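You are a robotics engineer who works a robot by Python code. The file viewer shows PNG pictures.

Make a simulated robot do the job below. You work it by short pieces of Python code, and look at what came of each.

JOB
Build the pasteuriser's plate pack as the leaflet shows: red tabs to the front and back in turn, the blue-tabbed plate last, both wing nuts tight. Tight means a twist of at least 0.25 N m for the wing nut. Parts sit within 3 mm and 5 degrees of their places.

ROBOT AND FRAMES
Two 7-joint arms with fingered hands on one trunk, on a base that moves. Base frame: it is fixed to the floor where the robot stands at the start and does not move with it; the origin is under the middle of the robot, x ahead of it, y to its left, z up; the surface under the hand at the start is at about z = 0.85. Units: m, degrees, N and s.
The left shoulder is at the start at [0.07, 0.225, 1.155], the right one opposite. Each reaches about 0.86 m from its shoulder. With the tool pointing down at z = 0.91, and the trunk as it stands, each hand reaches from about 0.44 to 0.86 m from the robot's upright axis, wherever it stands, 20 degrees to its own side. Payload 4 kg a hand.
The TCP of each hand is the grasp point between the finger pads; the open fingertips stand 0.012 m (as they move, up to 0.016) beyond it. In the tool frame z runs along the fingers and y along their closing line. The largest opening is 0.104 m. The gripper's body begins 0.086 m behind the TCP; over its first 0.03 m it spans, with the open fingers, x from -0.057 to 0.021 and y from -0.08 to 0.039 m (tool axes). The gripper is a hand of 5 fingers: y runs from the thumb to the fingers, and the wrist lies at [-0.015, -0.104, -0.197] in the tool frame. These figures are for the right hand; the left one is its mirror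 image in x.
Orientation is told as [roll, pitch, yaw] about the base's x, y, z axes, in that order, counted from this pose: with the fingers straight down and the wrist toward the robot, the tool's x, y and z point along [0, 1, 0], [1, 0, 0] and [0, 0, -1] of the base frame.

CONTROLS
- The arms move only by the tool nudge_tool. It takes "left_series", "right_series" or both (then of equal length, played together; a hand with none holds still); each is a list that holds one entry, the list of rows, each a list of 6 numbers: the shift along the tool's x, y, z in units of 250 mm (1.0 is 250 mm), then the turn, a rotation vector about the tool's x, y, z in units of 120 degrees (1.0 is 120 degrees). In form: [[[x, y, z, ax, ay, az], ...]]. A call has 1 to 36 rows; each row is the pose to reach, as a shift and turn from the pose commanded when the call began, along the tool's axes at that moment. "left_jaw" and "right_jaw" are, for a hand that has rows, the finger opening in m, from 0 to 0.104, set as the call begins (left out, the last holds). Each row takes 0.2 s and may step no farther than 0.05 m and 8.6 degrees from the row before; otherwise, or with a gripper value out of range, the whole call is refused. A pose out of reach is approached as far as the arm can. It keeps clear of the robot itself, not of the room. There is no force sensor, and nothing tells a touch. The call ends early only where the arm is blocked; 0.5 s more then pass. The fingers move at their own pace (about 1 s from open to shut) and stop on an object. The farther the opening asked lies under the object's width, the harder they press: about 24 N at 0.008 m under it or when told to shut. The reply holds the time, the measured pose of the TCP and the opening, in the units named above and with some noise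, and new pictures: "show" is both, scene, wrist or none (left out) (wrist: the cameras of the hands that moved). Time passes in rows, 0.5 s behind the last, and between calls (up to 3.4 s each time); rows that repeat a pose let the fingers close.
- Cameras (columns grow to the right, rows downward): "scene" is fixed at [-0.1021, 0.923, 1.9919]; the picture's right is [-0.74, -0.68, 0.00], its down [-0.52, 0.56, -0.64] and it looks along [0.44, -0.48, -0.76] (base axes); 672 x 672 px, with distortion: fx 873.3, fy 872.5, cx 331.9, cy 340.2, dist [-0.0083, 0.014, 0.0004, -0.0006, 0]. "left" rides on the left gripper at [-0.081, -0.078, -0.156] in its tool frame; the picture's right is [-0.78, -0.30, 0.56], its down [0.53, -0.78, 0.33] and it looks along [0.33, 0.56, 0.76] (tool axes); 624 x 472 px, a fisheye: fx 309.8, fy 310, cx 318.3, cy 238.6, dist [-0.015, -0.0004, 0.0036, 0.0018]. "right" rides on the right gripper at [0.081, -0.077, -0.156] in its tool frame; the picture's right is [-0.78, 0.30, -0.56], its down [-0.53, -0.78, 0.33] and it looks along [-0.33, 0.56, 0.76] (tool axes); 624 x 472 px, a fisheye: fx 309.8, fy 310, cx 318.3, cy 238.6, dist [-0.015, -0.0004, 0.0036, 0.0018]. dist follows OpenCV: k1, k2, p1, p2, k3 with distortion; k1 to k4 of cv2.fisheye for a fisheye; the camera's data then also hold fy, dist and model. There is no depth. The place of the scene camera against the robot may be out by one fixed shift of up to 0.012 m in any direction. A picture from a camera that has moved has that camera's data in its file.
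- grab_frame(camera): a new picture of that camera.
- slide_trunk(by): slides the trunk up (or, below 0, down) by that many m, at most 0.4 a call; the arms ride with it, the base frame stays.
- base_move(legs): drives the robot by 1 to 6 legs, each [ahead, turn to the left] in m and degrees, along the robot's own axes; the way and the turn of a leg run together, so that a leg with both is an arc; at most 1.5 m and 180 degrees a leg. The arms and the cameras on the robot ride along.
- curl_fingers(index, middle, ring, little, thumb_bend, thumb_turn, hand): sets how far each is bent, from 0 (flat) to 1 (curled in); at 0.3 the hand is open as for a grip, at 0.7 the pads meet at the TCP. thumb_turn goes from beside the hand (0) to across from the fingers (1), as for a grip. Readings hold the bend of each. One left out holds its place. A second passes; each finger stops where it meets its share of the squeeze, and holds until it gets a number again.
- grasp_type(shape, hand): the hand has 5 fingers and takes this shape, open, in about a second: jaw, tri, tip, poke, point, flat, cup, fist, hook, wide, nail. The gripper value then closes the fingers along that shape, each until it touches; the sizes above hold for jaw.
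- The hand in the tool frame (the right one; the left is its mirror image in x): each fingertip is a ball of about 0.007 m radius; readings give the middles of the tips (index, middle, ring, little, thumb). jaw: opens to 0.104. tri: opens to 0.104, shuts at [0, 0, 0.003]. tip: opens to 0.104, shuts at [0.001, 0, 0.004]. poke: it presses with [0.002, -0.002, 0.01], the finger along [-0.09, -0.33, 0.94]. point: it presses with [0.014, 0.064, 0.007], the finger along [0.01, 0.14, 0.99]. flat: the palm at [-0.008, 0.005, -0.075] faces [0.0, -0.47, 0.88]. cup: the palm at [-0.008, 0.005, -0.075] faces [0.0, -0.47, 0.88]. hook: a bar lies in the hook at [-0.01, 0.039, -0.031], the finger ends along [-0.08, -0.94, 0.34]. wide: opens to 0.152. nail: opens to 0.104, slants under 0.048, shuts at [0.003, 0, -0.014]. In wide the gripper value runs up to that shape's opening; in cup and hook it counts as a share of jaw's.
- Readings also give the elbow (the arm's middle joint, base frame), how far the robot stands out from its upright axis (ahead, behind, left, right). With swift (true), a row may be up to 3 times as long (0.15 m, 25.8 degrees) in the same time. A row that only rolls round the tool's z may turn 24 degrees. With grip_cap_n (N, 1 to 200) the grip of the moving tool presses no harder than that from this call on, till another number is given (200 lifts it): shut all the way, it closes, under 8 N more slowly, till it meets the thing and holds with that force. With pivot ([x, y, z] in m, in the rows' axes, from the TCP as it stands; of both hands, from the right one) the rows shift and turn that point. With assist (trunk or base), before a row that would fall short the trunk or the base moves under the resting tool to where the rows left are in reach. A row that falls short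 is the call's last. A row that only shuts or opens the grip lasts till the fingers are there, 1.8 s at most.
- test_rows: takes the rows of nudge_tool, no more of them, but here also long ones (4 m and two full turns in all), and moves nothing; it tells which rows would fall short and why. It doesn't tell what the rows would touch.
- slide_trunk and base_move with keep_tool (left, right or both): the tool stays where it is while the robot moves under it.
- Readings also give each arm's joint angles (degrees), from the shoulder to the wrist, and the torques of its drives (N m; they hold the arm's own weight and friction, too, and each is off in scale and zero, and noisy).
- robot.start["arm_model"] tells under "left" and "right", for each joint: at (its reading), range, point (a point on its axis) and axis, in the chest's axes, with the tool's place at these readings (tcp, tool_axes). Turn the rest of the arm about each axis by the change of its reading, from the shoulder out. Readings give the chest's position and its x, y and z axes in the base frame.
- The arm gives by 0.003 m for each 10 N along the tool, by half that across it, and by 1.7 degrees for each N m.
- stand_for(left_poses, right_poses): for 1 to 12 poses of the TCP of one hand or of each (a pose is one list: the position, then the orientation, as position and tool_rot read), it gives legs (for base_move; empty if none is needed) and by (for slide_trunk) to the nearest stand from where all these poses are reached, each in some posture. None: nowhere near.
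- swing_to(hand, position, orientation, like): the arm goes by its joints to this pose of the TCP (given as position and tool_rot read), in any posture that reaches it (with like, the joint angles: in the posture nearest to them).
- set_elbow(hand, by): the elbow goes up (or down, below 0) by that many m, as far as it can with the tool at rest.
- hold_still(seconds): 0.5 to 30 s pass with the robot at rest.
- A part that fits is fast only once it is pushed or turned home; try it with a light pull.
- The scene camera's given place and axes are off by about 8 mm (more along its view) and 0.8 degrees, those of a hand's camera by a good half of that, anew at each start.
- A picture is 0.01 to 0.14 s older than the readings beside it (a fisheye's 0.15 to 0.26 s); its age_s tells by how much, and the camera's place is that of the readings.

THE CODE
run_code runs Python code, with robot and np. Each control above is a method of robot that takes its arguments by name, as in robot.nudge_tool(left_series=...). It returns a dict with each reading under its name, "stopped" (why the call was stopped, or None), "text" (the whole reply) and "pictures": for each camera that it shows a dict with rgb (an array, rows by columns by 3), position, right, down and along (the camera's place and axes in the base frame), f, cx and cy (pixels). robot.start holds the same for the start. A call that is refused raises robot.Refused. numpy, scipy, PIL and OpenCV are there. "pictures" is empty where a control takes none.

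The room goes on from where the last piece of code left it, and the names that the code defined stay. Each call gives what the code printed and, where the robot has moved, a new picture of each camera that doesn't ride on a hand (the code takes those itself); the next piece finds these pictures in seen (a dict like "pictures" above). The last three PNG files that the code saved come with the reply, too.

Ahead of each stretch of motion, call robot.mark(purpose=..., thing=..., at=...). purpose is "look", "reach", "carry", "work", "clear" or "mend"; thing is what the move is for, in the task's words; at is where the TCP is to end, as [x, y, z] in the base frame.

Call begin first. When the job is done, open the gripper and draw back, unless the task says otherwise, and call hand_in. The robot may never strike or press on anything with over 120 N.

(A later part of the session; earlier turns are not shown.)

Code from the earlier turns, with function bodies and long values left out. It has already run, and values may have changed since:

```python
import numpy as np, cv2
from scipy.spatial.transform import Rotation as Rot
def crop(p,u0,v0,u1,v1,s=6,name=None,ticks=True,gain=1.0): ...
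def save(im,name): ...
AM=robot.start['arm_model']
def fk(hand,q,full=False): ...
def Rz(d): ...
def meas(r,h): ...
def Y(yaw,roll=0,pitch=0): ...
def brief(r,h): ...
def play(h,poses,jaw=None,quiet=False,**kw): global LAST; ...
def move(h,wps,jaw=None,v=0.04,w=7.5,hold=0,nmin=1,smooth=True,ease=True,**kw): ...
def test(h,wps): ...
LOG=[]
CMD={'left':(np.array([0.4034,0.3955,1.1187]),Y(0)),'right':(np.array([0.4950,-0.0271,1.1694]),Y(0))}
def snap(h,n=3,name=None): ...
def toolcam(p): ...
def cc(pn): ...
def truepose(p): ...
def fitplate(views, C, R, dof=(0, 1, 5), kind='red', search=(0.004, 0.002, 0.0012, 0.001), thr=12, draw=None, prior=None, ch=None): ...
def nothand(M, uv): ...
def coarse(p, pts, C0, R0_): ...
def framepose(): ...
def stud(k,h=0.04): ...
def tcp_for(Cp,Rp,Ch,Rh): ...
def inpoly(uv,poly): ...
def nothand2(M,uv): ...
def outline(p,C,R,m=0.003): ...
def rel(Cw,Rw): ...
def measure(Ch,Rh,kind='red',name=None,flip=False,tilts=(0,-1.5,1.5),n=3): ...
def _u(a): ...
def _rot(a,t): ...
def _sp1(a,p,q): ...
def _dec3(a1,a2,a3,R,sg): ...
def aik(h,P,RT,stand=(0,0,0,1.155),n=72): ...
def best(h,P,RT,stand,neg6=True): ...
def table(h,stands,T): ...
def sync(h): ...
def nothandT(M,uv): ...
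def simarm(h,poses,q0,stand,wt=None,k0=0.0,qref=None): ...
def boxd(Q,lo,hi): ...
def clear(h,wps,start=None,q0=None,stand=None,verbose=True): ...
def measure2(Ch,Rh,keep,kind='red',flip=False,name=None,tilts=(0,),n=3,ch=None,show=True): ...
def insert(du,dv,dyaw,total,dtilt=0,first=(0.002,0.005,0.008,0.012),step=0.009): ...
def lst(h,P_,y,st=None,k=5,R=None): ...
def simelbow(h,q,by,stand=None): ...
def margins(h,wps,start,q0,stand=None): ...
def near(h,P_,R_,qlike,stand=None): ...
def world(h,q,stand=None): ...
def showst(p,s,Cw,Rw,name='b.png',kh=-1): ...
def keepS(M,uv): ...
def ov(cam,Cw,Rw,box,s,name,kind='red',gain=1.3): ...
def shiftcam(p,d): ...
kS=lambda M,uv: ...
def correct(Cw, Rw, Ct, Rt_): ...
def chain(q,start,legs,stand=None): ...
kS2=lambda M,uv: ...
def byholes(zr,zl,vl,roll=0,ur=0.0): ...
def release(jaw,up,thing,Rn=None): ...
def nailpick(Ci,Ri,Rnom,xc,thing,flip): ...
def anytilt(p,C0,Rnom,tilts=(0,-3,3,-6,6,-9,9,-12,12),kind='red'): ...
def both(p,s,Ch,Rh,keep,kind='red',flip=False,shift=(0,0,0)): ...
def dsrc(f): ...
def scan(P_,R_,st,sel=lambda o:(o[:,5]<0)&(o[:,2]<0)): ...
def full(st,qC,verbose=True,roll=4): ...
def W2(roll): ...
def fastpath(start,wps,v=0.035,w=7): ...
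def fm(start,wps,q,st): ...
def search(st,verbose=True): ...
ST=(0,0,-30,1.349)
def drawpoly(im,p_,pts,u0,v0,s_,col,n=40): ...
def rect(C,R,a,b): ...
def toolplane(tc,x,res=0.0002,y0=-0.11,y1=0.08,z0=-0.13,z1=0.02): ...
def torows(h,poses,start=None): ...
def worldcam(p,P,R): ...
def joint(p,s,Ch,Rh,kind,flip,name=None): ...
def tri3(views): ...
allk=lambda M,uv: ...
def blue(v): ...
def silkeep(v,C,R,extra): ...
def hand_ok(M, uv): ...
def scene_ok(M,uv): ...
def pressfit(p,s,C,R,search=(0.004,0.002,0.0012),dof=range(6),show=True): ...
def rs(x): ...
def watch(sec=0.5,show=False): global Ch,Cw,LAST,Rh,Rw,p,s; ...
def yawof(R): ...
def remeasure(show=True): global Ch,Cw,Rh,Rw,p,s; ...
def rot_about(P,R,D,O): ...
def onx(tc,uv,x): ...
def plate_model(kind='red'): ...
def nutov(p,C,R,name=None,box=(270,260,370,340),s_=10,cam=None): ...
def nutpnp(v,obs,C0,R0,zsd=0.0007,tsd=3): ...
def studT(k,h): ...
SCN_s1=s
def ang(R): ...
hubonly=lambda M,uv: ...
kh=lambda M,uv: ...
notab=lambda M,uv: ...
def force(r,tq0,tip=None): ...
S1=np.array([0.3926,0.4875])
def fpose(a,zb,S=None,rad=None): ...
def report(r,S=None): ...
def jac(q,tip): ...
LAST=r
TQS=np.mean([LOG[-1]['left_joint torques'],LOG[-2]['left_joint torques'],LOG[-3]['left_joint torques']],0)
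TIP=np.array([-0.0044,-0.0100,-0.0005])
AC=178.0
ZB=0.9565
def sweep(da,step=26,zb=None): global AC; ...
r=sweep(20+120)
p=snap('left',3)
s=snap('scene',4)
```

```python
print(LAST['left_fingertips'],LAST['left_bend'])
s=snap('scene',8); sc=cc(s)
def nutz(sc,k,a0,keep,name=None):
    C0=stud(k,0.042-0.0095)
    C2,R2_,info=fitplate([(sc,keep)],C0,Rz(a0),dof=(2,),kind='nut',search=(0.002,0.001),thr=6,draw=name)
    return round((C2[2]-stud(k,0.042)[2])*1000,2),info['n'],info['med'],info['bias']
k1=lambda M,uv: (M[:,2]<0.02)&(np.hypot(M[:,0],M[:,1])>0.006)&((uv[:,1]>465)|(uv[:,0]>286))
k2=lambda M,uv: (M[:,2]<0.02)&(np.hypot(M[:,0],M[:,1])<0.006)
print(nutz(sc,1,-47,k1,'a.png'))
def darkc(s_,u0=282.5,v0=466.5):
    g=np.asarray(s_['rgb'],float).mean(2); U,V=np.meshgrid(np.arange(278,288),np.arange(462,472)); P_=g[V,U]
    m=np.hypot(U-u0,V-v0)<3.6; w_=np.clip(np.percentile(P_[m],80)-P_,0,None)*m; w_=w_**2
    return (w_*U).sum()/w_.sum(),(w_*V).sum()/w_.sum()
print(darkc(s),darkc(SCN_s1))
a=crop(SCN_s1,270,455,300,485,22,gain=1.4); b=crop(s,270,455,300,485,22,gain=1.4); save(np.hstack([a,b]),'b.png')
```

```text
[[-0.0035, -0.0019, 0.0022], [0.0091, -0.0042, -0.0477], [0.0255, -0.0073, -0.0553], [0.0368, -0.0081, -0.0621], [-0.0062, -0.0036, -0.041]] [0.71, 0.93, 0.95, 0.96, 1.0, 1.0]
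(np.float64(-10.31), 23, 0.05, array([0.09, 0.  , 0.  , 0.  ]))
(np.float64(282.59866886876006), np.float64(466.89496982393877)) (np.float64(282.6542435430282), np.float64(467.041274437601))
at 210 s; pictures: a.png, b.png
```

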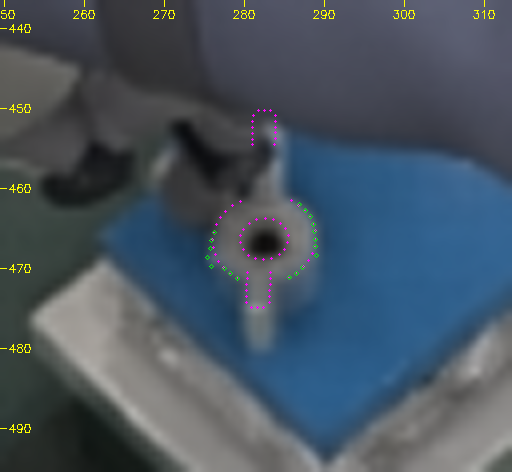

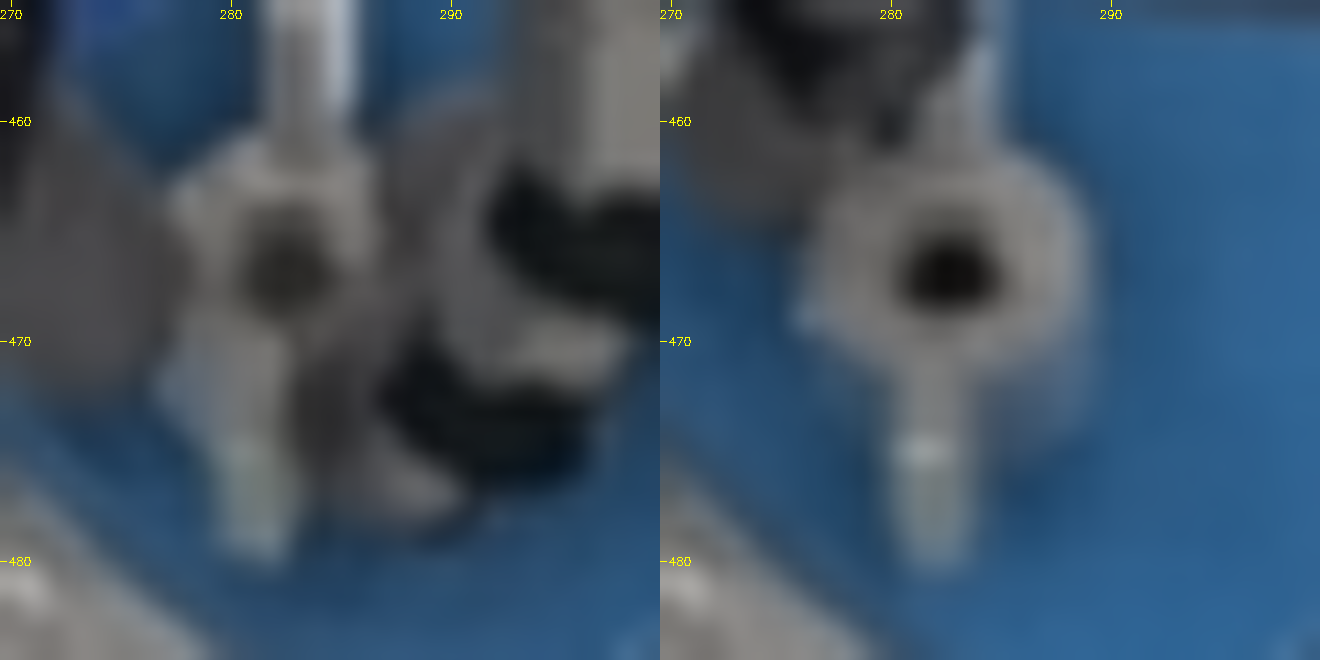

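```python
TIP=np.array([-0.003,-0.0015,0.0025]); AC=11.0; RAD=0.0185
def twist(r,S=None):
    S=S1 if S is None else S
    P_,R_=meas(r,'left'); tp=P_+R_@np.array(r['left_fingertips'][0]); d=tp[:2]-S
    F=force(r,TQS); return float(F[:2]@np.array([d[1],-d[0]])),np.linalg.norm(F),np.linalg.norm(np.array(r['left_fingertips'][0])-TIP)
for i in range(5):
    r=sweep(90,step=30)
    tw,Fm,df=twist(r)
    if tw>0.12 or Fm>9 or df>0.005 or r['stopped']: break
p=snap('left',3); s=snap('scene',4)
crop(p,230,200,450,400,4,'a.png',gain=1.5); crop(s,240,420,340,520,9,'b.png',gain=1.3)
```

```text
cmd angle -79.0 total -79.0  t 211.5 tip angle -84.0 r 27.4 z 0.955 tip in tool [-0.0012, 0.0058, 0.0047] F [ 0.6  0.8 -0.7] twist -0.018 lag mm [-0.2  1.6 -0.7] None
at 211 s; pictures: scene, a.png, b.png
```

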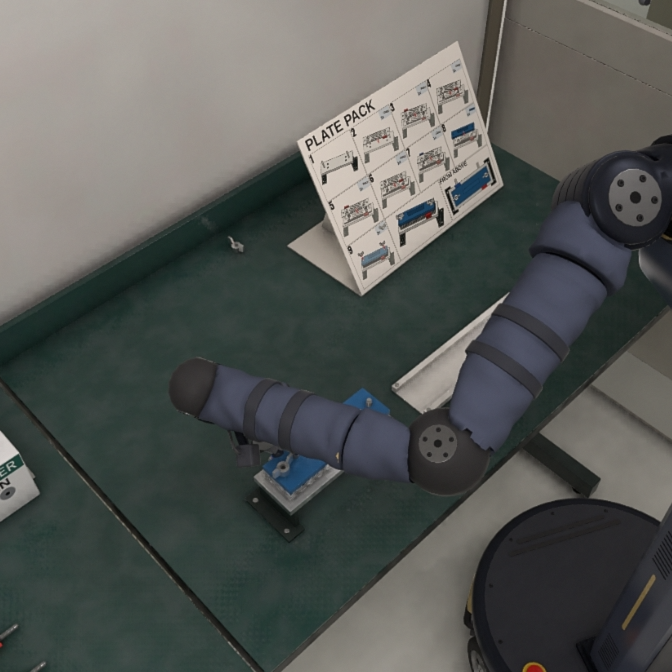

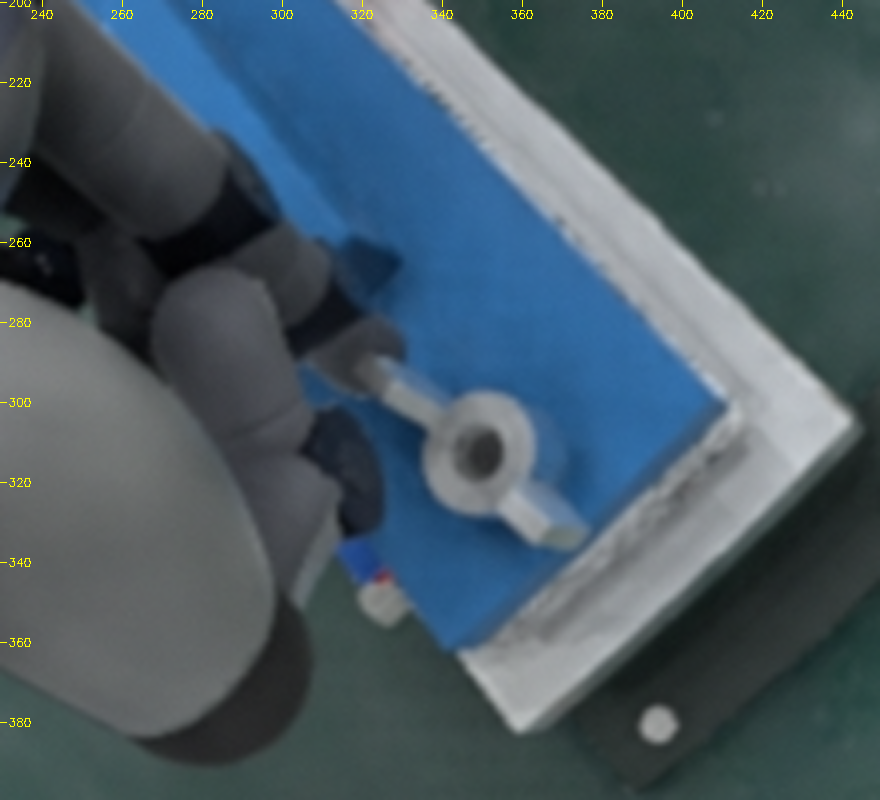

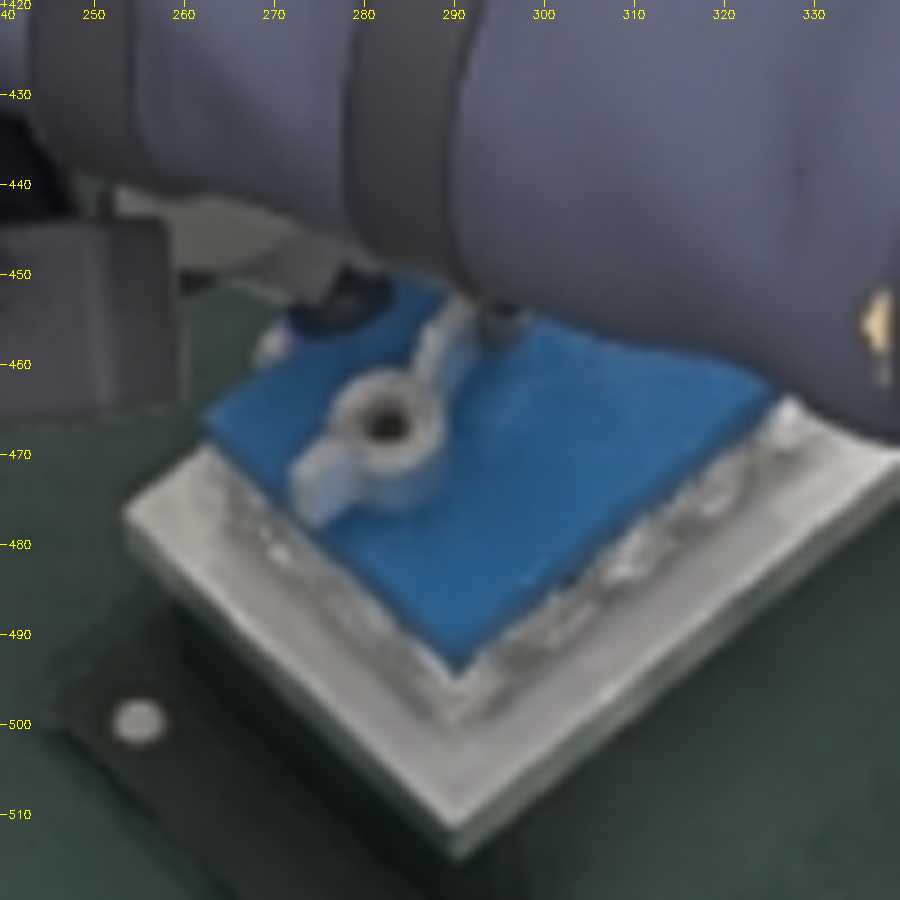

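```python
def greg(q):
    p_,R_,pts,axs=fk('left',np.array(q,float),True); pts=np.array(pts);axs=np.array(axs)
    g=np.array([0,0,9.81]); rows=[]
    # frames of the links
    q0_=np.array(AM['left']['at']); Rl=np.eye(3); Rs_=[]
    for j in range(7):
        Rl=Rot.from_rotvec(axs[j]*np.radians(q[j]-q0_[j])).as_matrix()@Rl; Rs_.append(Rl)
    Yr=np.zeros((7,28))
    for j in range(7):
        for l in range(j,7):
            Yr[j,4*l]=np.cross(axs[j],pts[l]-pts[j])@g
            for k in range(3): Yr[j,4*l+1+k]=np.cross(axs[j],Rs_[l][:,k])@g
    return Yr
idx=[i for i,r in enumerate(LOG) if 'left_joint torques' in r and (r['left_finger_gap']>0.028 or r['left_shape']=='poke') and r['left_position'][2]>0.858]
QQ=np.array([LOG[i]['left_joint angles'] for i in idx]); TT=np.array([LOG[i]['left_joint torques'] for i in idx]); YY=np.array([greg(q) for q in QQ])
print(len(idx))
GW=[]
for j in range(7):
    X=np.c_[YY[:,j,4*j:],np.ones(len(idx))]; w_=np.ones(len(idx))
    for it in range(6):
        th=np.linalg.solve((X*w_[:,None]).T@X+1e-2*np.eye(X.shape[1]),(X*w_[:,None]).T@TT[:,j]); e=TT[:,j]-X@th; s_=1.48*np.median(np.abs(e)); w_=1/(1+(e/(2.5*s_))**2)
    GW.append(th); print('joint',j+1,'sd',round(s_,3),'max',round(np.abs(e).max(),2))
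def dtau(r):
    Yr=greg(r['left_joint angles']); return np.array(r['left_joint torques'])-np.array([np.r_[Yr[j,4*j:],1]@GW[j] for j in range(7)])
SG=np.array([0.7,0.9,0.6,0.6,0.12,0.15,0.04])
def wrench(r,pt=(0,0,0.004),verbose=True):
    Jv,Jw=jac(r['left_joint angles'],pt); J=np.c_[Jv,Jw]; d=dtau(r)
    pri=np.array([10,10,10,0.1,0.1,2.0]); H=(J/SG[:,None]).T@(J/SG[:,None])+np.diag(1/pri**2)
    w_=np.linalg.solve(H,(J/SG[:,None]).T@(d/SG)); sd=np.sqrt(np.diag(np.linalg.inv(H)))
    if verbose: print('   F',w_[:3].round(1),'clockwise twist %.2f +- %.2f'%(-w_[5],sd[5]),'dtau',d.round(2))
    return -w_[5]
for r in LOG[-12:]: print(r['time'],r['left_tool_rot'],end=''); wrench(r)
Pt,Rt=truepose(p); wc=worldcam(p,(Pt+np.array(LAST['left_position']))/2,Rt)
C,R,info=fitplate([(wc,lambda M,uv: np.hypot(M[:,0],M[:,1])>0.006)],stud(1,0.0315),Rz(-80),dof=(0,1,5),kind='nut',search=(0.003,0.0015,0.001),thr=6,draw='a.png'); print(C,ang(R),info)
WA=ang(R); print(nutz(cc(s),1,WA,lambda M,uv:(M[:,2]<0.02)&(np.hypot(M[:,0],M[:,1])>0.006)))
```

```text
78
joint 1 sd 0.325 max 0.54
joint 2 sd 0.477 max 2.27
joint 3 sd 0.176 max 1.7
joint 4 sd 0.305 max 0.88
joint 5 sd 0.045 max 0.46
joint 6 sd 0.089 max 0.26
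joint 7 sd 0.04 max 0.08
193.1 [0.1, -0.2, 95.1]   F [0.1 0.  0.8] clockwise twist 0.08 +- 0.08 dtau [-0.78  0.49  0.23  0.44  0.    0.13 -0.05]
194.9 [0.1, -0.2, 95.1]   F [ 0.5 -0.1  0.2] clockwise twist 0.07 +- 0.08 dtau [ 0.    1.42 -0.1  -0.12  0.09  0.1  -0.05]
201.6 [-0.1, -0.2, -142.0]   F [ 2.1 -3.2  2. ] clockwise twist 0.18 +- 0.07 dtau [ 0.55  1.85  0.51  1.91  0.78  0.14 -0.25]
202.2 [0.0, -0.2, -142.0]   F [ 1.7 -1.  10.1] clockwise twist 0.06 +- 0.07 dtau [ 0.35  3.12  2.53  2.1   0.58 -0.64 -0.02]
202.9 [-0.1, 0.0, -142.0]   F [ 0.1 -0.8  0.6] clockwise twist -0.04 +- 0.07 dtau [-0.15  0.22  0.09  0.59  0.18 -0.02  0.02]
203.6 [-0.1, 0.0, -142.0]   F [-0.5 -0.1 -0.9] clockwise twist -0.03 +- 0.07 dtau [-0.35 -0.47 -0.25 -0.15 -0.03 -0.    0.02]
205.3 [-0.3, -0.1, -110.0]   F [ 0.3 -0.   0.1] clockwise twist -0.02 +- 0.07 dtau [ 0.01 -0.08  0.14  0.3   0.02  0.08  0.  ]
206.9 [-0.1, 0.1, -110.2]   F [0.3 0.2 0.6] clockwise twist -0.00 +- 0.07 dtau [0.11 0.49 0.11 0.28 0.01 0.02 0.  ]
208.0 [-0.2, 0.1, -110.2]   F [-0.1  0.   0.9] clockwise twist -0.06 +- 0.07 dtau [-0.38  0.3   0.12  0.35  0.04 -0.05  0.06]
208.5 [-0.1, 0.1, -110.2]   F [-0.2 -0.1 -0. ] clockwise twist -0.00 +- 0.07 dtau [ 0.16 -0.1  -0.07  0.06 -0.   -0.05  0.01]
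210.2 [-0.2, 0.1, -110.3]   F [ 0.2 -3.7 -3.8] clockwise twist 0.04 +- 0.07 dtau [ 0.54 -0.38 -1.7   0.35  0.46  0.12 -0.07]
211.5 [0.0, 0.1, -110.1]   F [-0.   0.9 -0.6] clockwise twist 0.05 +- 0.07 dtau [-0.13  0.   -0.02 -0.88 -0.18  0.03 -0.06]
[0.39261149 0.48459849 0.94187874] -85.86972997539931 {'n': 59, 'med': 0.19, 'sd': array([0.04, 0.08, 3.54]), 'bias': array([0.23, 0.  , 0.01, 0.  ])}
(np.float64(-10.15), 29, 0.08, array([0.18, 0.  , 0.  , 0.  ]))
at 211 s; pictures: a.png
```

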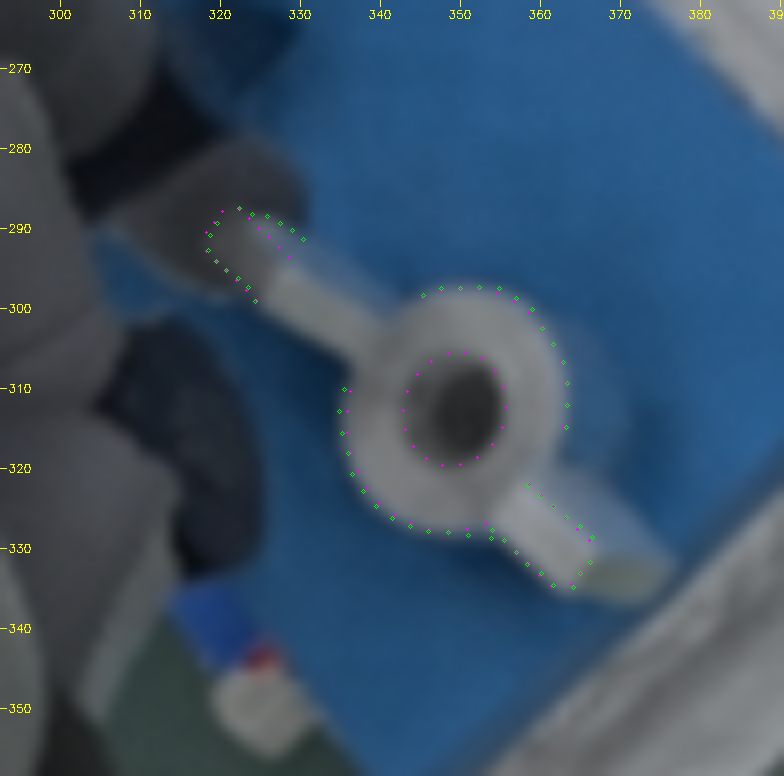

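```python
P0,R0_=CMD['left']
S1=np.array([0.3926,0.4870]); CT=np.array([0.0008,0.0010,0])   # hub's place in the grip
def gp(y,z,S=None):
    S=S1 if S is None else S
    P=np.array([S[0],S[1],z])-Y(y)@CT; return (P,Y(y))
robot.mark(purpose='reach',thing='first wing nut',at=[0.392,0.486,0.955])
r=play('left',[(P0+[0,-0.001,0.008],R0_),(P0+[0,0.001,0.022],R0_),(P0+[0,0.006,0.032],Y(-106))],quiet=True)
r=robot.grasp_type(shape='tri',hand='left'); LAST=r; LOG.append(r); brief(r,'left')
yg=10
w=[gp(-50,0.992),gp(yg-12,0.985),gp(yg,0.972),gp(yg,0.9548)]
t=test('left',w+[gp(y,0.955) for y in (-40,-90,-148)]); print(t[:150])
if t.startswith('every'):
    r=move('left',w,jaw=0.031,v=0.012,w=8.4,hold=1)
    p=snap('left',3); s=snap('scene',4); wrench(r)
    Pt,Rt=truepose(p)
    Ci,Ri,info=fitplate([(toolcam(p),lambda M,uv: (np.hypot(M[:,0],M[:,1])>0.006)&(uv[:,0]>292))],np.array([0.001,0.001,r['left_position'][2]-0.9421]),Rt.T@Rz(WA),dof=(0,1,5),kind='nut',search=(0.002,0.001),thr=5,draw='a.png'); print(Ci,ang(Rt@Ri),info)
```

```text
left t 213.5 pos [0.3976 0.4737 0.9915] rot [0.0, 0.0, -106.0] err mm [-0.8  0.8  0.5] deg [0. 0. 0.] gap 0.096 stopped None
   q [-51.5, 45.4, 63.6, 80.3, 95.7, -108.4, -119.1] tq [-3.87, 13.55, 8.49, 4.44, 0.55, -0.52, -0.11] elbow [0.1523, 0.4581, 1.2037]
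   bend [0.32, 0.33, 0.95, 0.96, 0.35, 0.98] tips [[-0.0078, 0.0547, 0.0039], [0.0095, 0.0555, 0.0052], [0.0255, -0.0073, -0.0553], [0.0369, -0.0088, -0.0615], [0.0002, -0.057, 0.0017]]
every row is in reach
left fingertips at the last pose, as now bent (base frame): [[0.342, 0.466, 0.951], [0.349, 0.45, 0.951], [0.413, 0.471, 1.01], 
left t 217.5 pos [0.3924 0.486  0.9547] rot [-0.1, 0.3, 9.9] err mm [ 0.6 -0.  -0.1] deg [-0.15  0.28 -0.1 ] gap 0.0293 stopped None
   q [-42.9, 8.9, 73.8, 111.2, 55.8, -65.7, -19.0] tq [-5.97, 8.3, 7.29, 7.9, 0.32, 0.72, -0.16] elbow [0.0225, 0.3306, 1.11]
   bend [0.58, 0.58, 0.95, 0.96, 0.59, 1.0] tips [[-0.0083, 0.0226, 0.0042], [0.0094, 0.023, 0.004], [0.0255, -0.0073, -0.0553], [0.0359, -0.0077, -0.0608], [0.0006, -0.0226, 0.0032]]
   F [ 0.  -0.2 -0.2] clockwise twist 0.06 +- 0.08 dtau [-0.33 -0.9  -0.22  0.16  0.06  0.05 -0.05]
[0.00079609 0.00099488 0.0126    ] -87.10264158717236 {'n': 34, 'med': 0.11, 'sd': array([0.07, 0.05, 4.2 ]), 'bias': array([0.13, 0.  , 0.48, 0.  ])}
at 217 s; pictures: scene, a.png
```

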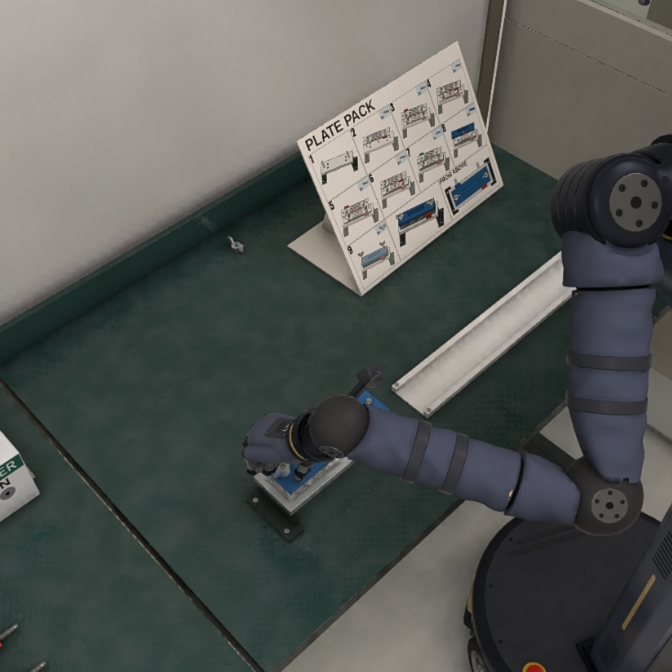

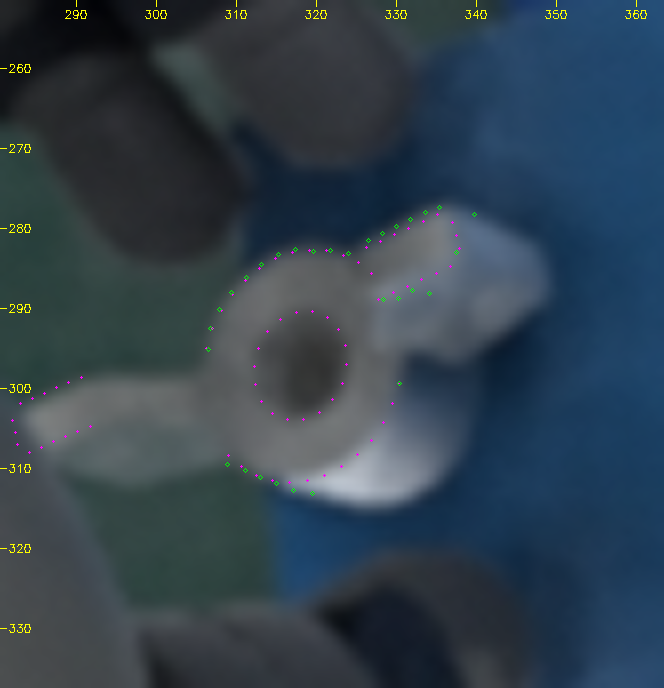

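```python
ZG=0.9546
robot.mark(purpose='work',thing='first wing nut',at=[0.392,0.487,0.9545])
r=play('left',[gp(yg,ZG)]*2,jaw=0.0,grip_cap_n=200,quiet=True)
if r['left_finger_gap']>0.014: r=play('left',[gp(yg,ZG)],quiet=True)
print(r['time'],r['left_finger_gap'],[r['left_fingertips'][i] for i in (0,1,4)]); wrench(r)
YC=yg; PICS=[snap('left',2)]
def turn(da,z=None,S=None,step=8.4):
    global YC
    n=int(np.ceil(da/step)); ys=YC-da*np.arange(1,n+1)/n; YC=ys[-1]
    r=play('left',[gp(y,z or ZG,S) for y in ys],quiet=True)
    print('t',r['time'],'yaw cmd',round(YC,1),'is',r['left_tool_rot'],'err',((np.array(r['left_position'])-CMD['left'][0])*1000).round(1),'gap',r['left_finger_gap'],[r['left_fingertips'][i] for i in (0,1,4)],r['stopped'])
    PICS.append(snap('left',2)); return wrench(r)
for da in (50,40,35,33):
    tw=turn(da)
    if tw>0.3 or LAST['stopped'] or LAST['left_finger_gap']>0.013: break
def strip(ps,name='a.png',s_=5):
    ims=[crop(q,275,255,365,335,s_,gain=1.6) for q in ps[-6:]]
    while len(ims)%3: ims.append(np.zeros_like(ims[0]))
    save(np.vstack([np.hstack(ims[i:i+3]) for i in range(0,len(ims),3)]),name)
strip(PICS)
```

```text
219.0 0.0093 [[-0.0094, 0.0107, 0.0045], [0.0091, 0.013, 0.004], [-0.0012, -0.0111, 0.0032]]
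   F [0.5 1.  1.6] clockwise twist 0.03 +- 0.08 dtau [ 0.07  0.03  0.84  0.45 -0.06  0.37 -0.04]
t 220.6 yaw cmd -40.0 is [0.3, 0.1, -39.6] err [ 0.2  1.5 -0.2] gap 0.0071 [[-0.01, 0.0092, 0.0029], [0.0098, 0.012, 0.004], [-0.0035, -0.0102, 0.0027]] None
   F [2.4 1.  2.4] clockwise twist 0.05 +- 0.07 dtau [ 0.32  2.87  0.86  0.46  0.29  0.57 -0.08]
t 222.0 yaw cmd -80.0 is [0.3, -0.2, -79.7] err [-1.3  1.9 -0.9] gap 0.0072 [[-0.0097, 0.0088, 0.0022], [0.0097, 0.0128, 0.0038], [-0.0003, -0.01, 0.0034]] None
   F [ 1.9 -0.1  2.8] clockwise twist 0.14 +- 0.07 dtau [ 0.52  3.24  0.31  1.01  0.39  0.15 -0.12]
t 223.5 yaw cmd -115.0 is [0.4, -0.1, -114.9] err [ 0.3  2.2 -0.2] gap 0.0072 [[-0.0097, 0.0088, 0.0022], [0.0097, 0.0128, 0.0038], [-0.0003, -0.01, 0.0034]] None
   F [ 0.1 -3.3  1.4] clockwise twist 0.10 +- 0.07 dtau [ 0.81  1.39 -0.74  1.05  0.67 -0.33 -0.06]
t 224.9 yaw cmd -148.0 is [-0.1, -0.2, -147.9] err [ 0.8  2.7 -0.5] gap 0.0069 [[-0.0085, 0.0077, 0.0029], [0.0146, 0.0092, 0.0028], [0.0011, -0.0106, 0.0019]] None
   F [-2.9 -5.8  0.3] clockwise twist 0.22 +- 0.07 dtau [ 0.38 -0.92 -1.47  1.73  1.06 -0.78 -0.22]
at 225 s; pictures: scene, a.png
```

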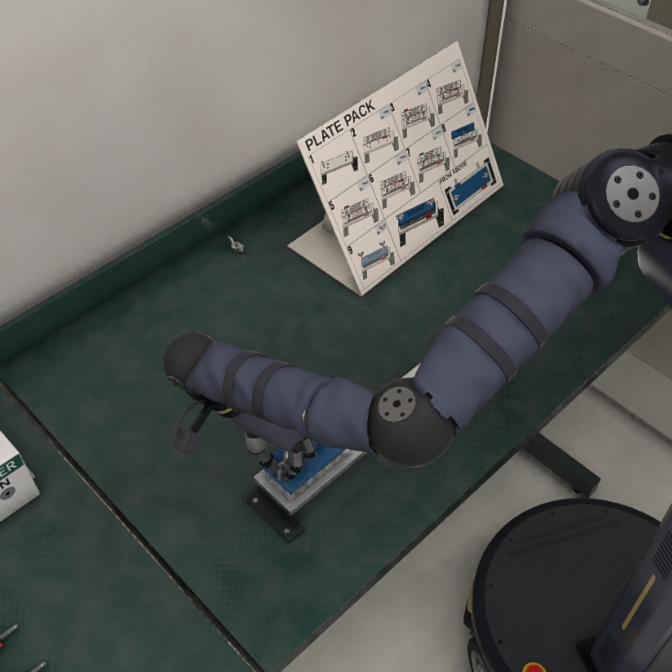

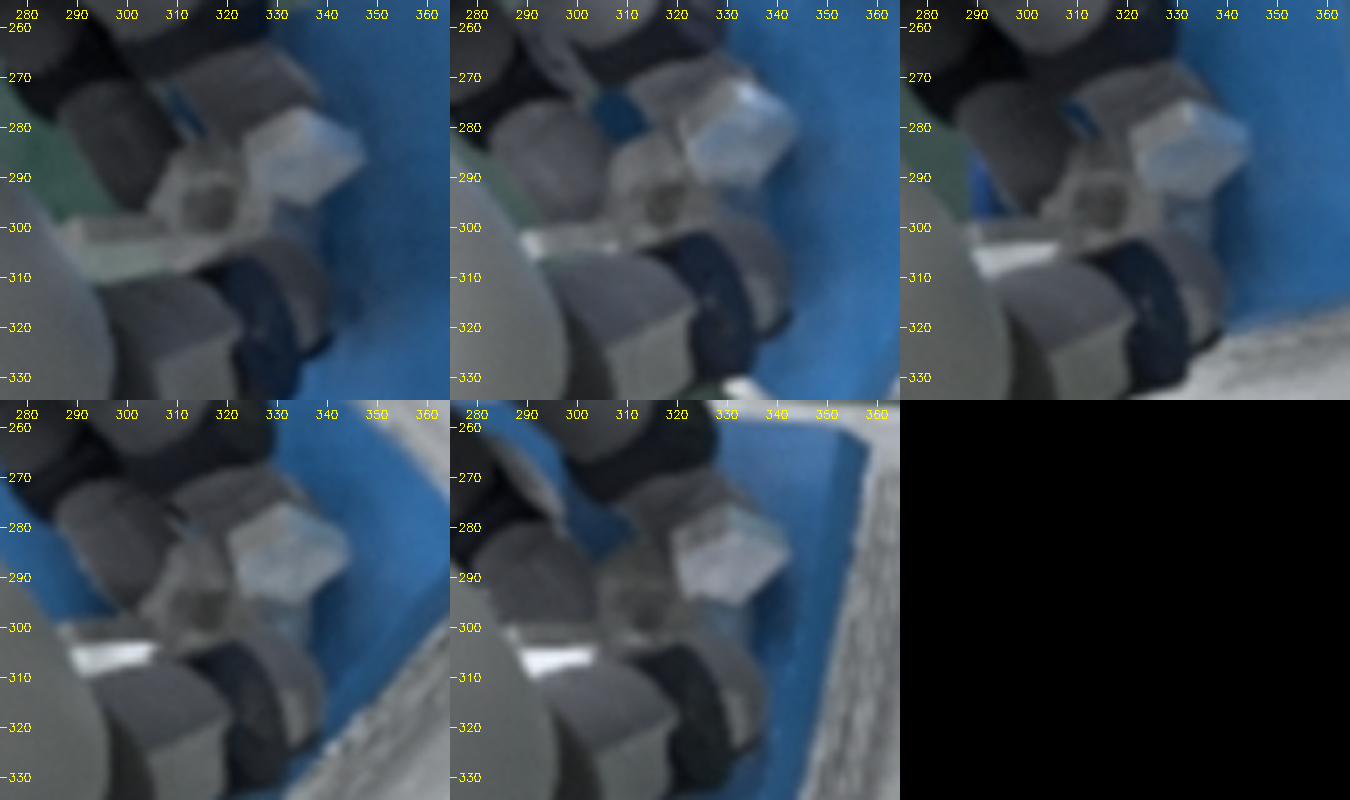

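```python
S1=np.array([0.3935,0.4873])
def regrip(S,ynew,zg,zup=0.985,extra=()):
    global YC,LAST
    P0,R0_=CMD['left']
    r=play('left',[gp(YC,zg,S)]*2,jaw=0.031,quiet=True)
    if r['left_finger_gap']<0.026: r=play('left',[gp(YC,zg,S)],quiet=True)
    print('open',r['time'],r['left_finger_gap']); wrench(r)
    p=snap('left',3); Pt,Rt=truepose(p)
    Ci,Ri,info=fitplate([(toolcam(p),lambda M,uv: (np.hypot(M[:,0],M[:,1])>0.006)&(uv[:,0]>292))],np.array([0.001,0.001,r['left_position'][2]-0.9416]),Rt.T@Rz(YC+95),dof=(0,1,5),kind='nut',search=(0.003,0.002,0.001),thr=5,draw='b.png')
    wa=ang(Rt@Ri); print('nut in tool',Ci,'wings',wa,info)
    return wa
wa=regrip(S1,None,ZG)
s=snap('scene',6); print(nutz(cc(s),1,wa,lambda M,uv:(M[:,2]<0.02)&(np.hypot(M[:,0],M[:,1])>0.006),'a.png'))
```

```text
open 226.5 0.0314
   F [-0.4 -0.1 -0.5] clockwise twist -0.04 +- 0.07 dtau [-0.34 -0.28 -0.16 -0.02  0.02 -0.    0.03]
nut in tool [0.00131751 0.00147858 0.013     ] wings -58.281498567542144 {'n': 31, 'med': 0.16, 'sd': array([ 0.13,  0.1 , 11.48]), 'bias': array([ 0.5 ,  0.  , -0.23,  0.  ])}
(np.float64(-11.39), 24, 0.06, array([0.27, 0.  , 0.  , 0.  ]))
at 227 s; pictures: scene, b.png, a.png
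```

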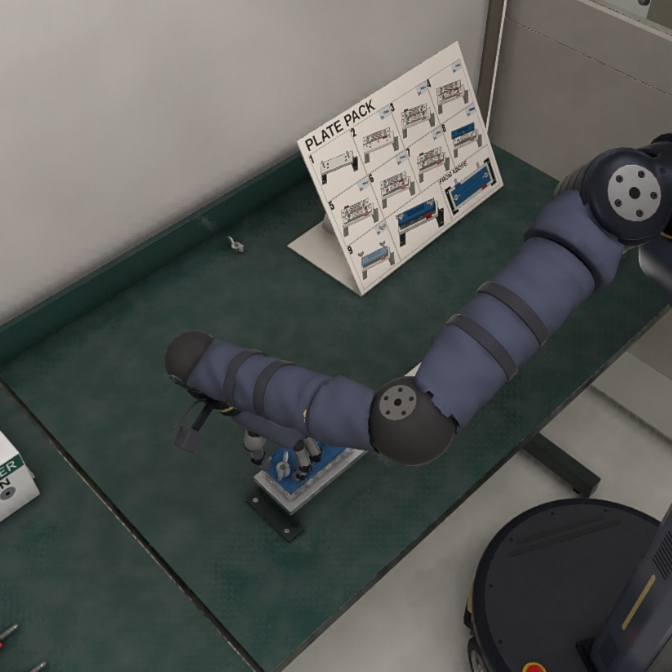

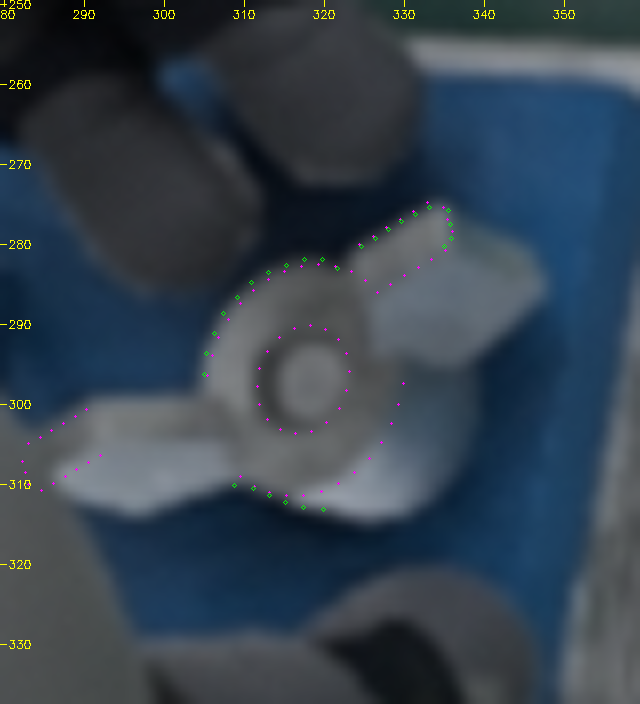

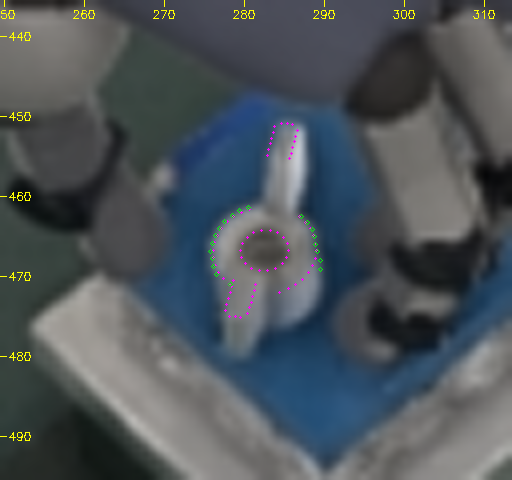

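```python
def rollback(S,y_from,y_to,zg,zup=0.985):
    global YC
    c0=gp(y_from,zg,S)[0]; c1=gp(y_to,zg,S)[0]; cm=(c0+c1)/2
    up=lambda c,z: np.array([c[0],c[1],z])
    n=int(np.ceil((abs(y_to-y_from)-20)/17)); ys=np.linspace(y_from+10,y_to-10,n+1)[1:]
    ps=[(up(c0,zg+0.010),Y(y_from)),(up(cm,zg+0.023),Y(y_from+2.5)),(up(cm,zup),Y(y_from+10))]+[(up(cm,zup),Y(y)) for y in ys]
    ps+=[(up(cm,zup-0.004),Y(y_to-3)),(up(c1,zg+0.016),Y(y_to)),(up(c1,zg+0.005),Y(y_to)),(up(c1,zg),Y(y_to))]
    t=robot.test_rows(left_series=[torows('left',ps)])['text']
    if not t.startswith('every'): print(t[:300]); return None
    r=play('left',ps,quiet=True); YC=y_to
    print('t',r['time'],r['left_tool_rot'],'err',((np.array(r['left_position'])-CMD['left'][0])*1000).round(1),r['left_joint angles'],r['stopped']); wrench(r); return r
ZG=0.9543
robot.mark(purpose='work',thing='first wing nut',at=[0.393,0.486,0.9543])
r=rollback(S1,YC,30,ZG)
if r is not None and not r['stopped']:
    r=play('left',[gp(YC,ZG)]*2,jaw=0.0,quiet=True)
    if r['left_finger_gap']>0.014: r=play('left',[gp(YC,ZG)],quiet=True)
    print(r['time'],r['left_finger_gap'],[r['left_fingertips'][i] for i in (0,1,4)]); wrench(r)
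    PICS=[snap('left',2)]
    for da in (33,25,25):
        tw=turn(da)
        if tw>0.4 or LAST['stopped'] or LAST['left_finger_gap']>0.013: break
    strip(PICS)
```

```text
t 230.3 [0.2, 0.2, 30.1] err [-0.8  0.3  0.7] [-37.7, 5.5, 72.4, 117.0, 36.2, -68.0, 3.9] None
   F [ 0.7  0.3 -1.3] clockwise twist 0.05 +- 0.08 dtau [ 0.2  -0.95 -0.2  -0.21  0.01  0.08 -0.04]
231.8 0.0107 [[-0.0073, 0.0097, 0.0028], [0.0089, 0.0115, 0.0043], [-0.0014, -0.0129, 0.0013]]
   F [-0.1  1.6  0.9] clockwise twist 0.07 +- 0.08 dtau [-0.08 -0.41  1.33 -0.2  -0.24  0.26 -0.09]
t 233.3 yaw cmd -3.0 is [0.2, -0.2, -3.1] err [-0.2  0.2  0.7] gap 0.0074 [[-0.0076, 0.0096, 0.004], [0.01, 0.01, 0.0042], [-0.0023, -0.0116, 0.0024]] None
   F [ 1.4  0.1 -0.2] clockwise twist -0.11 +- 0.08 dtau [0.69 0.54 0.12 0.19 0.05 0.25 0.09]
t 234.2 yaw cmd -28.0 is [0.1, -0.3, -28.0] err [1.4 1.1 0.1] gap 0.0077 [[-0.0101, 0.0088, 0.0046], [0.0076, 0.0098, 0.0037], [0.0016, -0.012, 0.0025]] None
   F [-0.3  0.   0.1] clockwise twist 0.01 +- 0.08 dtau [ 0.06  0.72  0.02 -0.39 -0.02 -0.11  0.  ]
t 235.2 yaw cmd -53.0 is [0.0, -0.1, -53.0] err [ 1.7  1.  -0.1] gap 0.0086 [[-0.0101, 0.0088, 0.0046], [0.009, 0.0098, 0.0032], [0.0013, -0.012, 0.0013]] None
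   F [0.5 1.  1.6] clockwise twist 0.09 +- 0.07 dtau [ 0.37  1.43  0.68  0.04 -0.    0.1  -0.09]
at 235 s; pictures: scene, a.png
```

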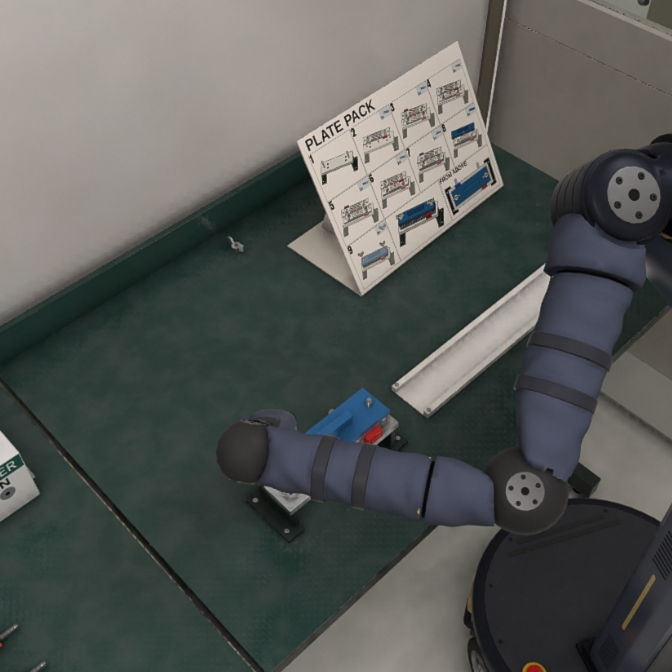

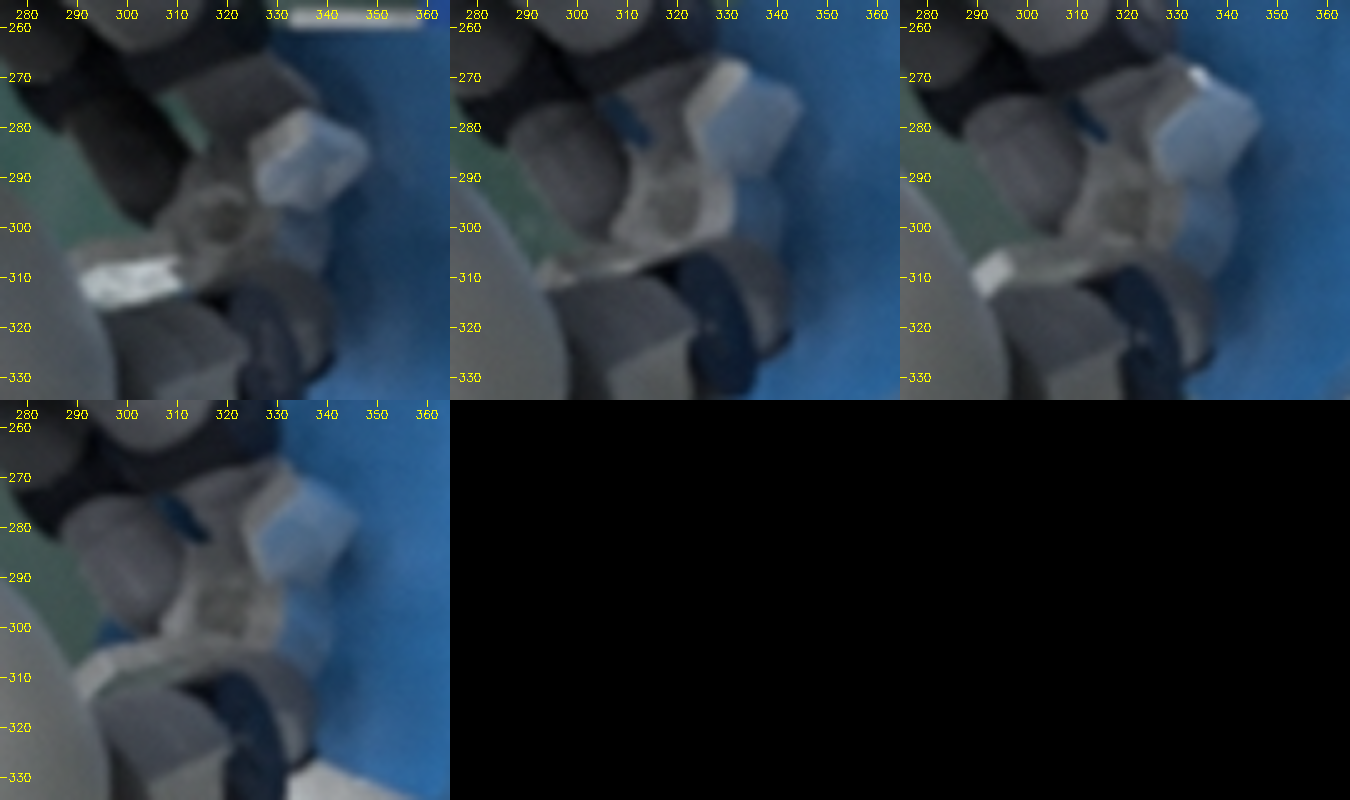

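```python
for da in (33,31,31):
    tw=turn(da)
    if tw>0.4 or LAST['stopped'] or LAST['left_finger_gap']>0.013: break
strip(PICS)
```

```text
t 236.4 yaw cmd -86.0 is [0.3, -0.1, -85.8] err [ 0.7 -0.7  1.1] gap 0.0086 [[-0.0094, 0.0102, 0.0047], [0.009, 0.0098, 0.0032], [-0.0004, -0.0113, 0.0023]] None
   F [-2.2  0.7  2. ] clockwise twist -0.05 +- 0.07 dtau [-0.3   0.7  -0.05 -0.53 -0.19 -0.53  0.15]
t 237.8 yaw cmd -117.0 is [0.0, -0.1, -117.3] err [ 0.6 -1.3  1.1] gap 0.0081 [[-0.0077, 0.0097, 0.0038], [0.009, 0.0098, 0.0032], [0.0003, -0.0121, 0.0017]] None
   F [-3.7  1.1  2.6] clockwise twist 0.01 +- 0.07 dtau [-1.08  0.01 -0.51 -0.57 -0.39 -0.97  0.18]
t 239.1 yaw cmd -148.0 is [0.4, -0.1, -148.2] err [ 2.5 -2.5 -0.3] gap 0.0048 [[-0.0074, 0.0126, 0.0058], [0.0099, 0.0053, 0.0029], [-0.0005, -0.0102, 0.0023]] None
   F [-5.4  3.9  2.5] clockwise twist -0.21 +- 0.07 dtau [-1.79 -0.9  -1.06 -2.47 -0.9  -1.27  0.44]
at 239 s; pictures: scene, a.png
```

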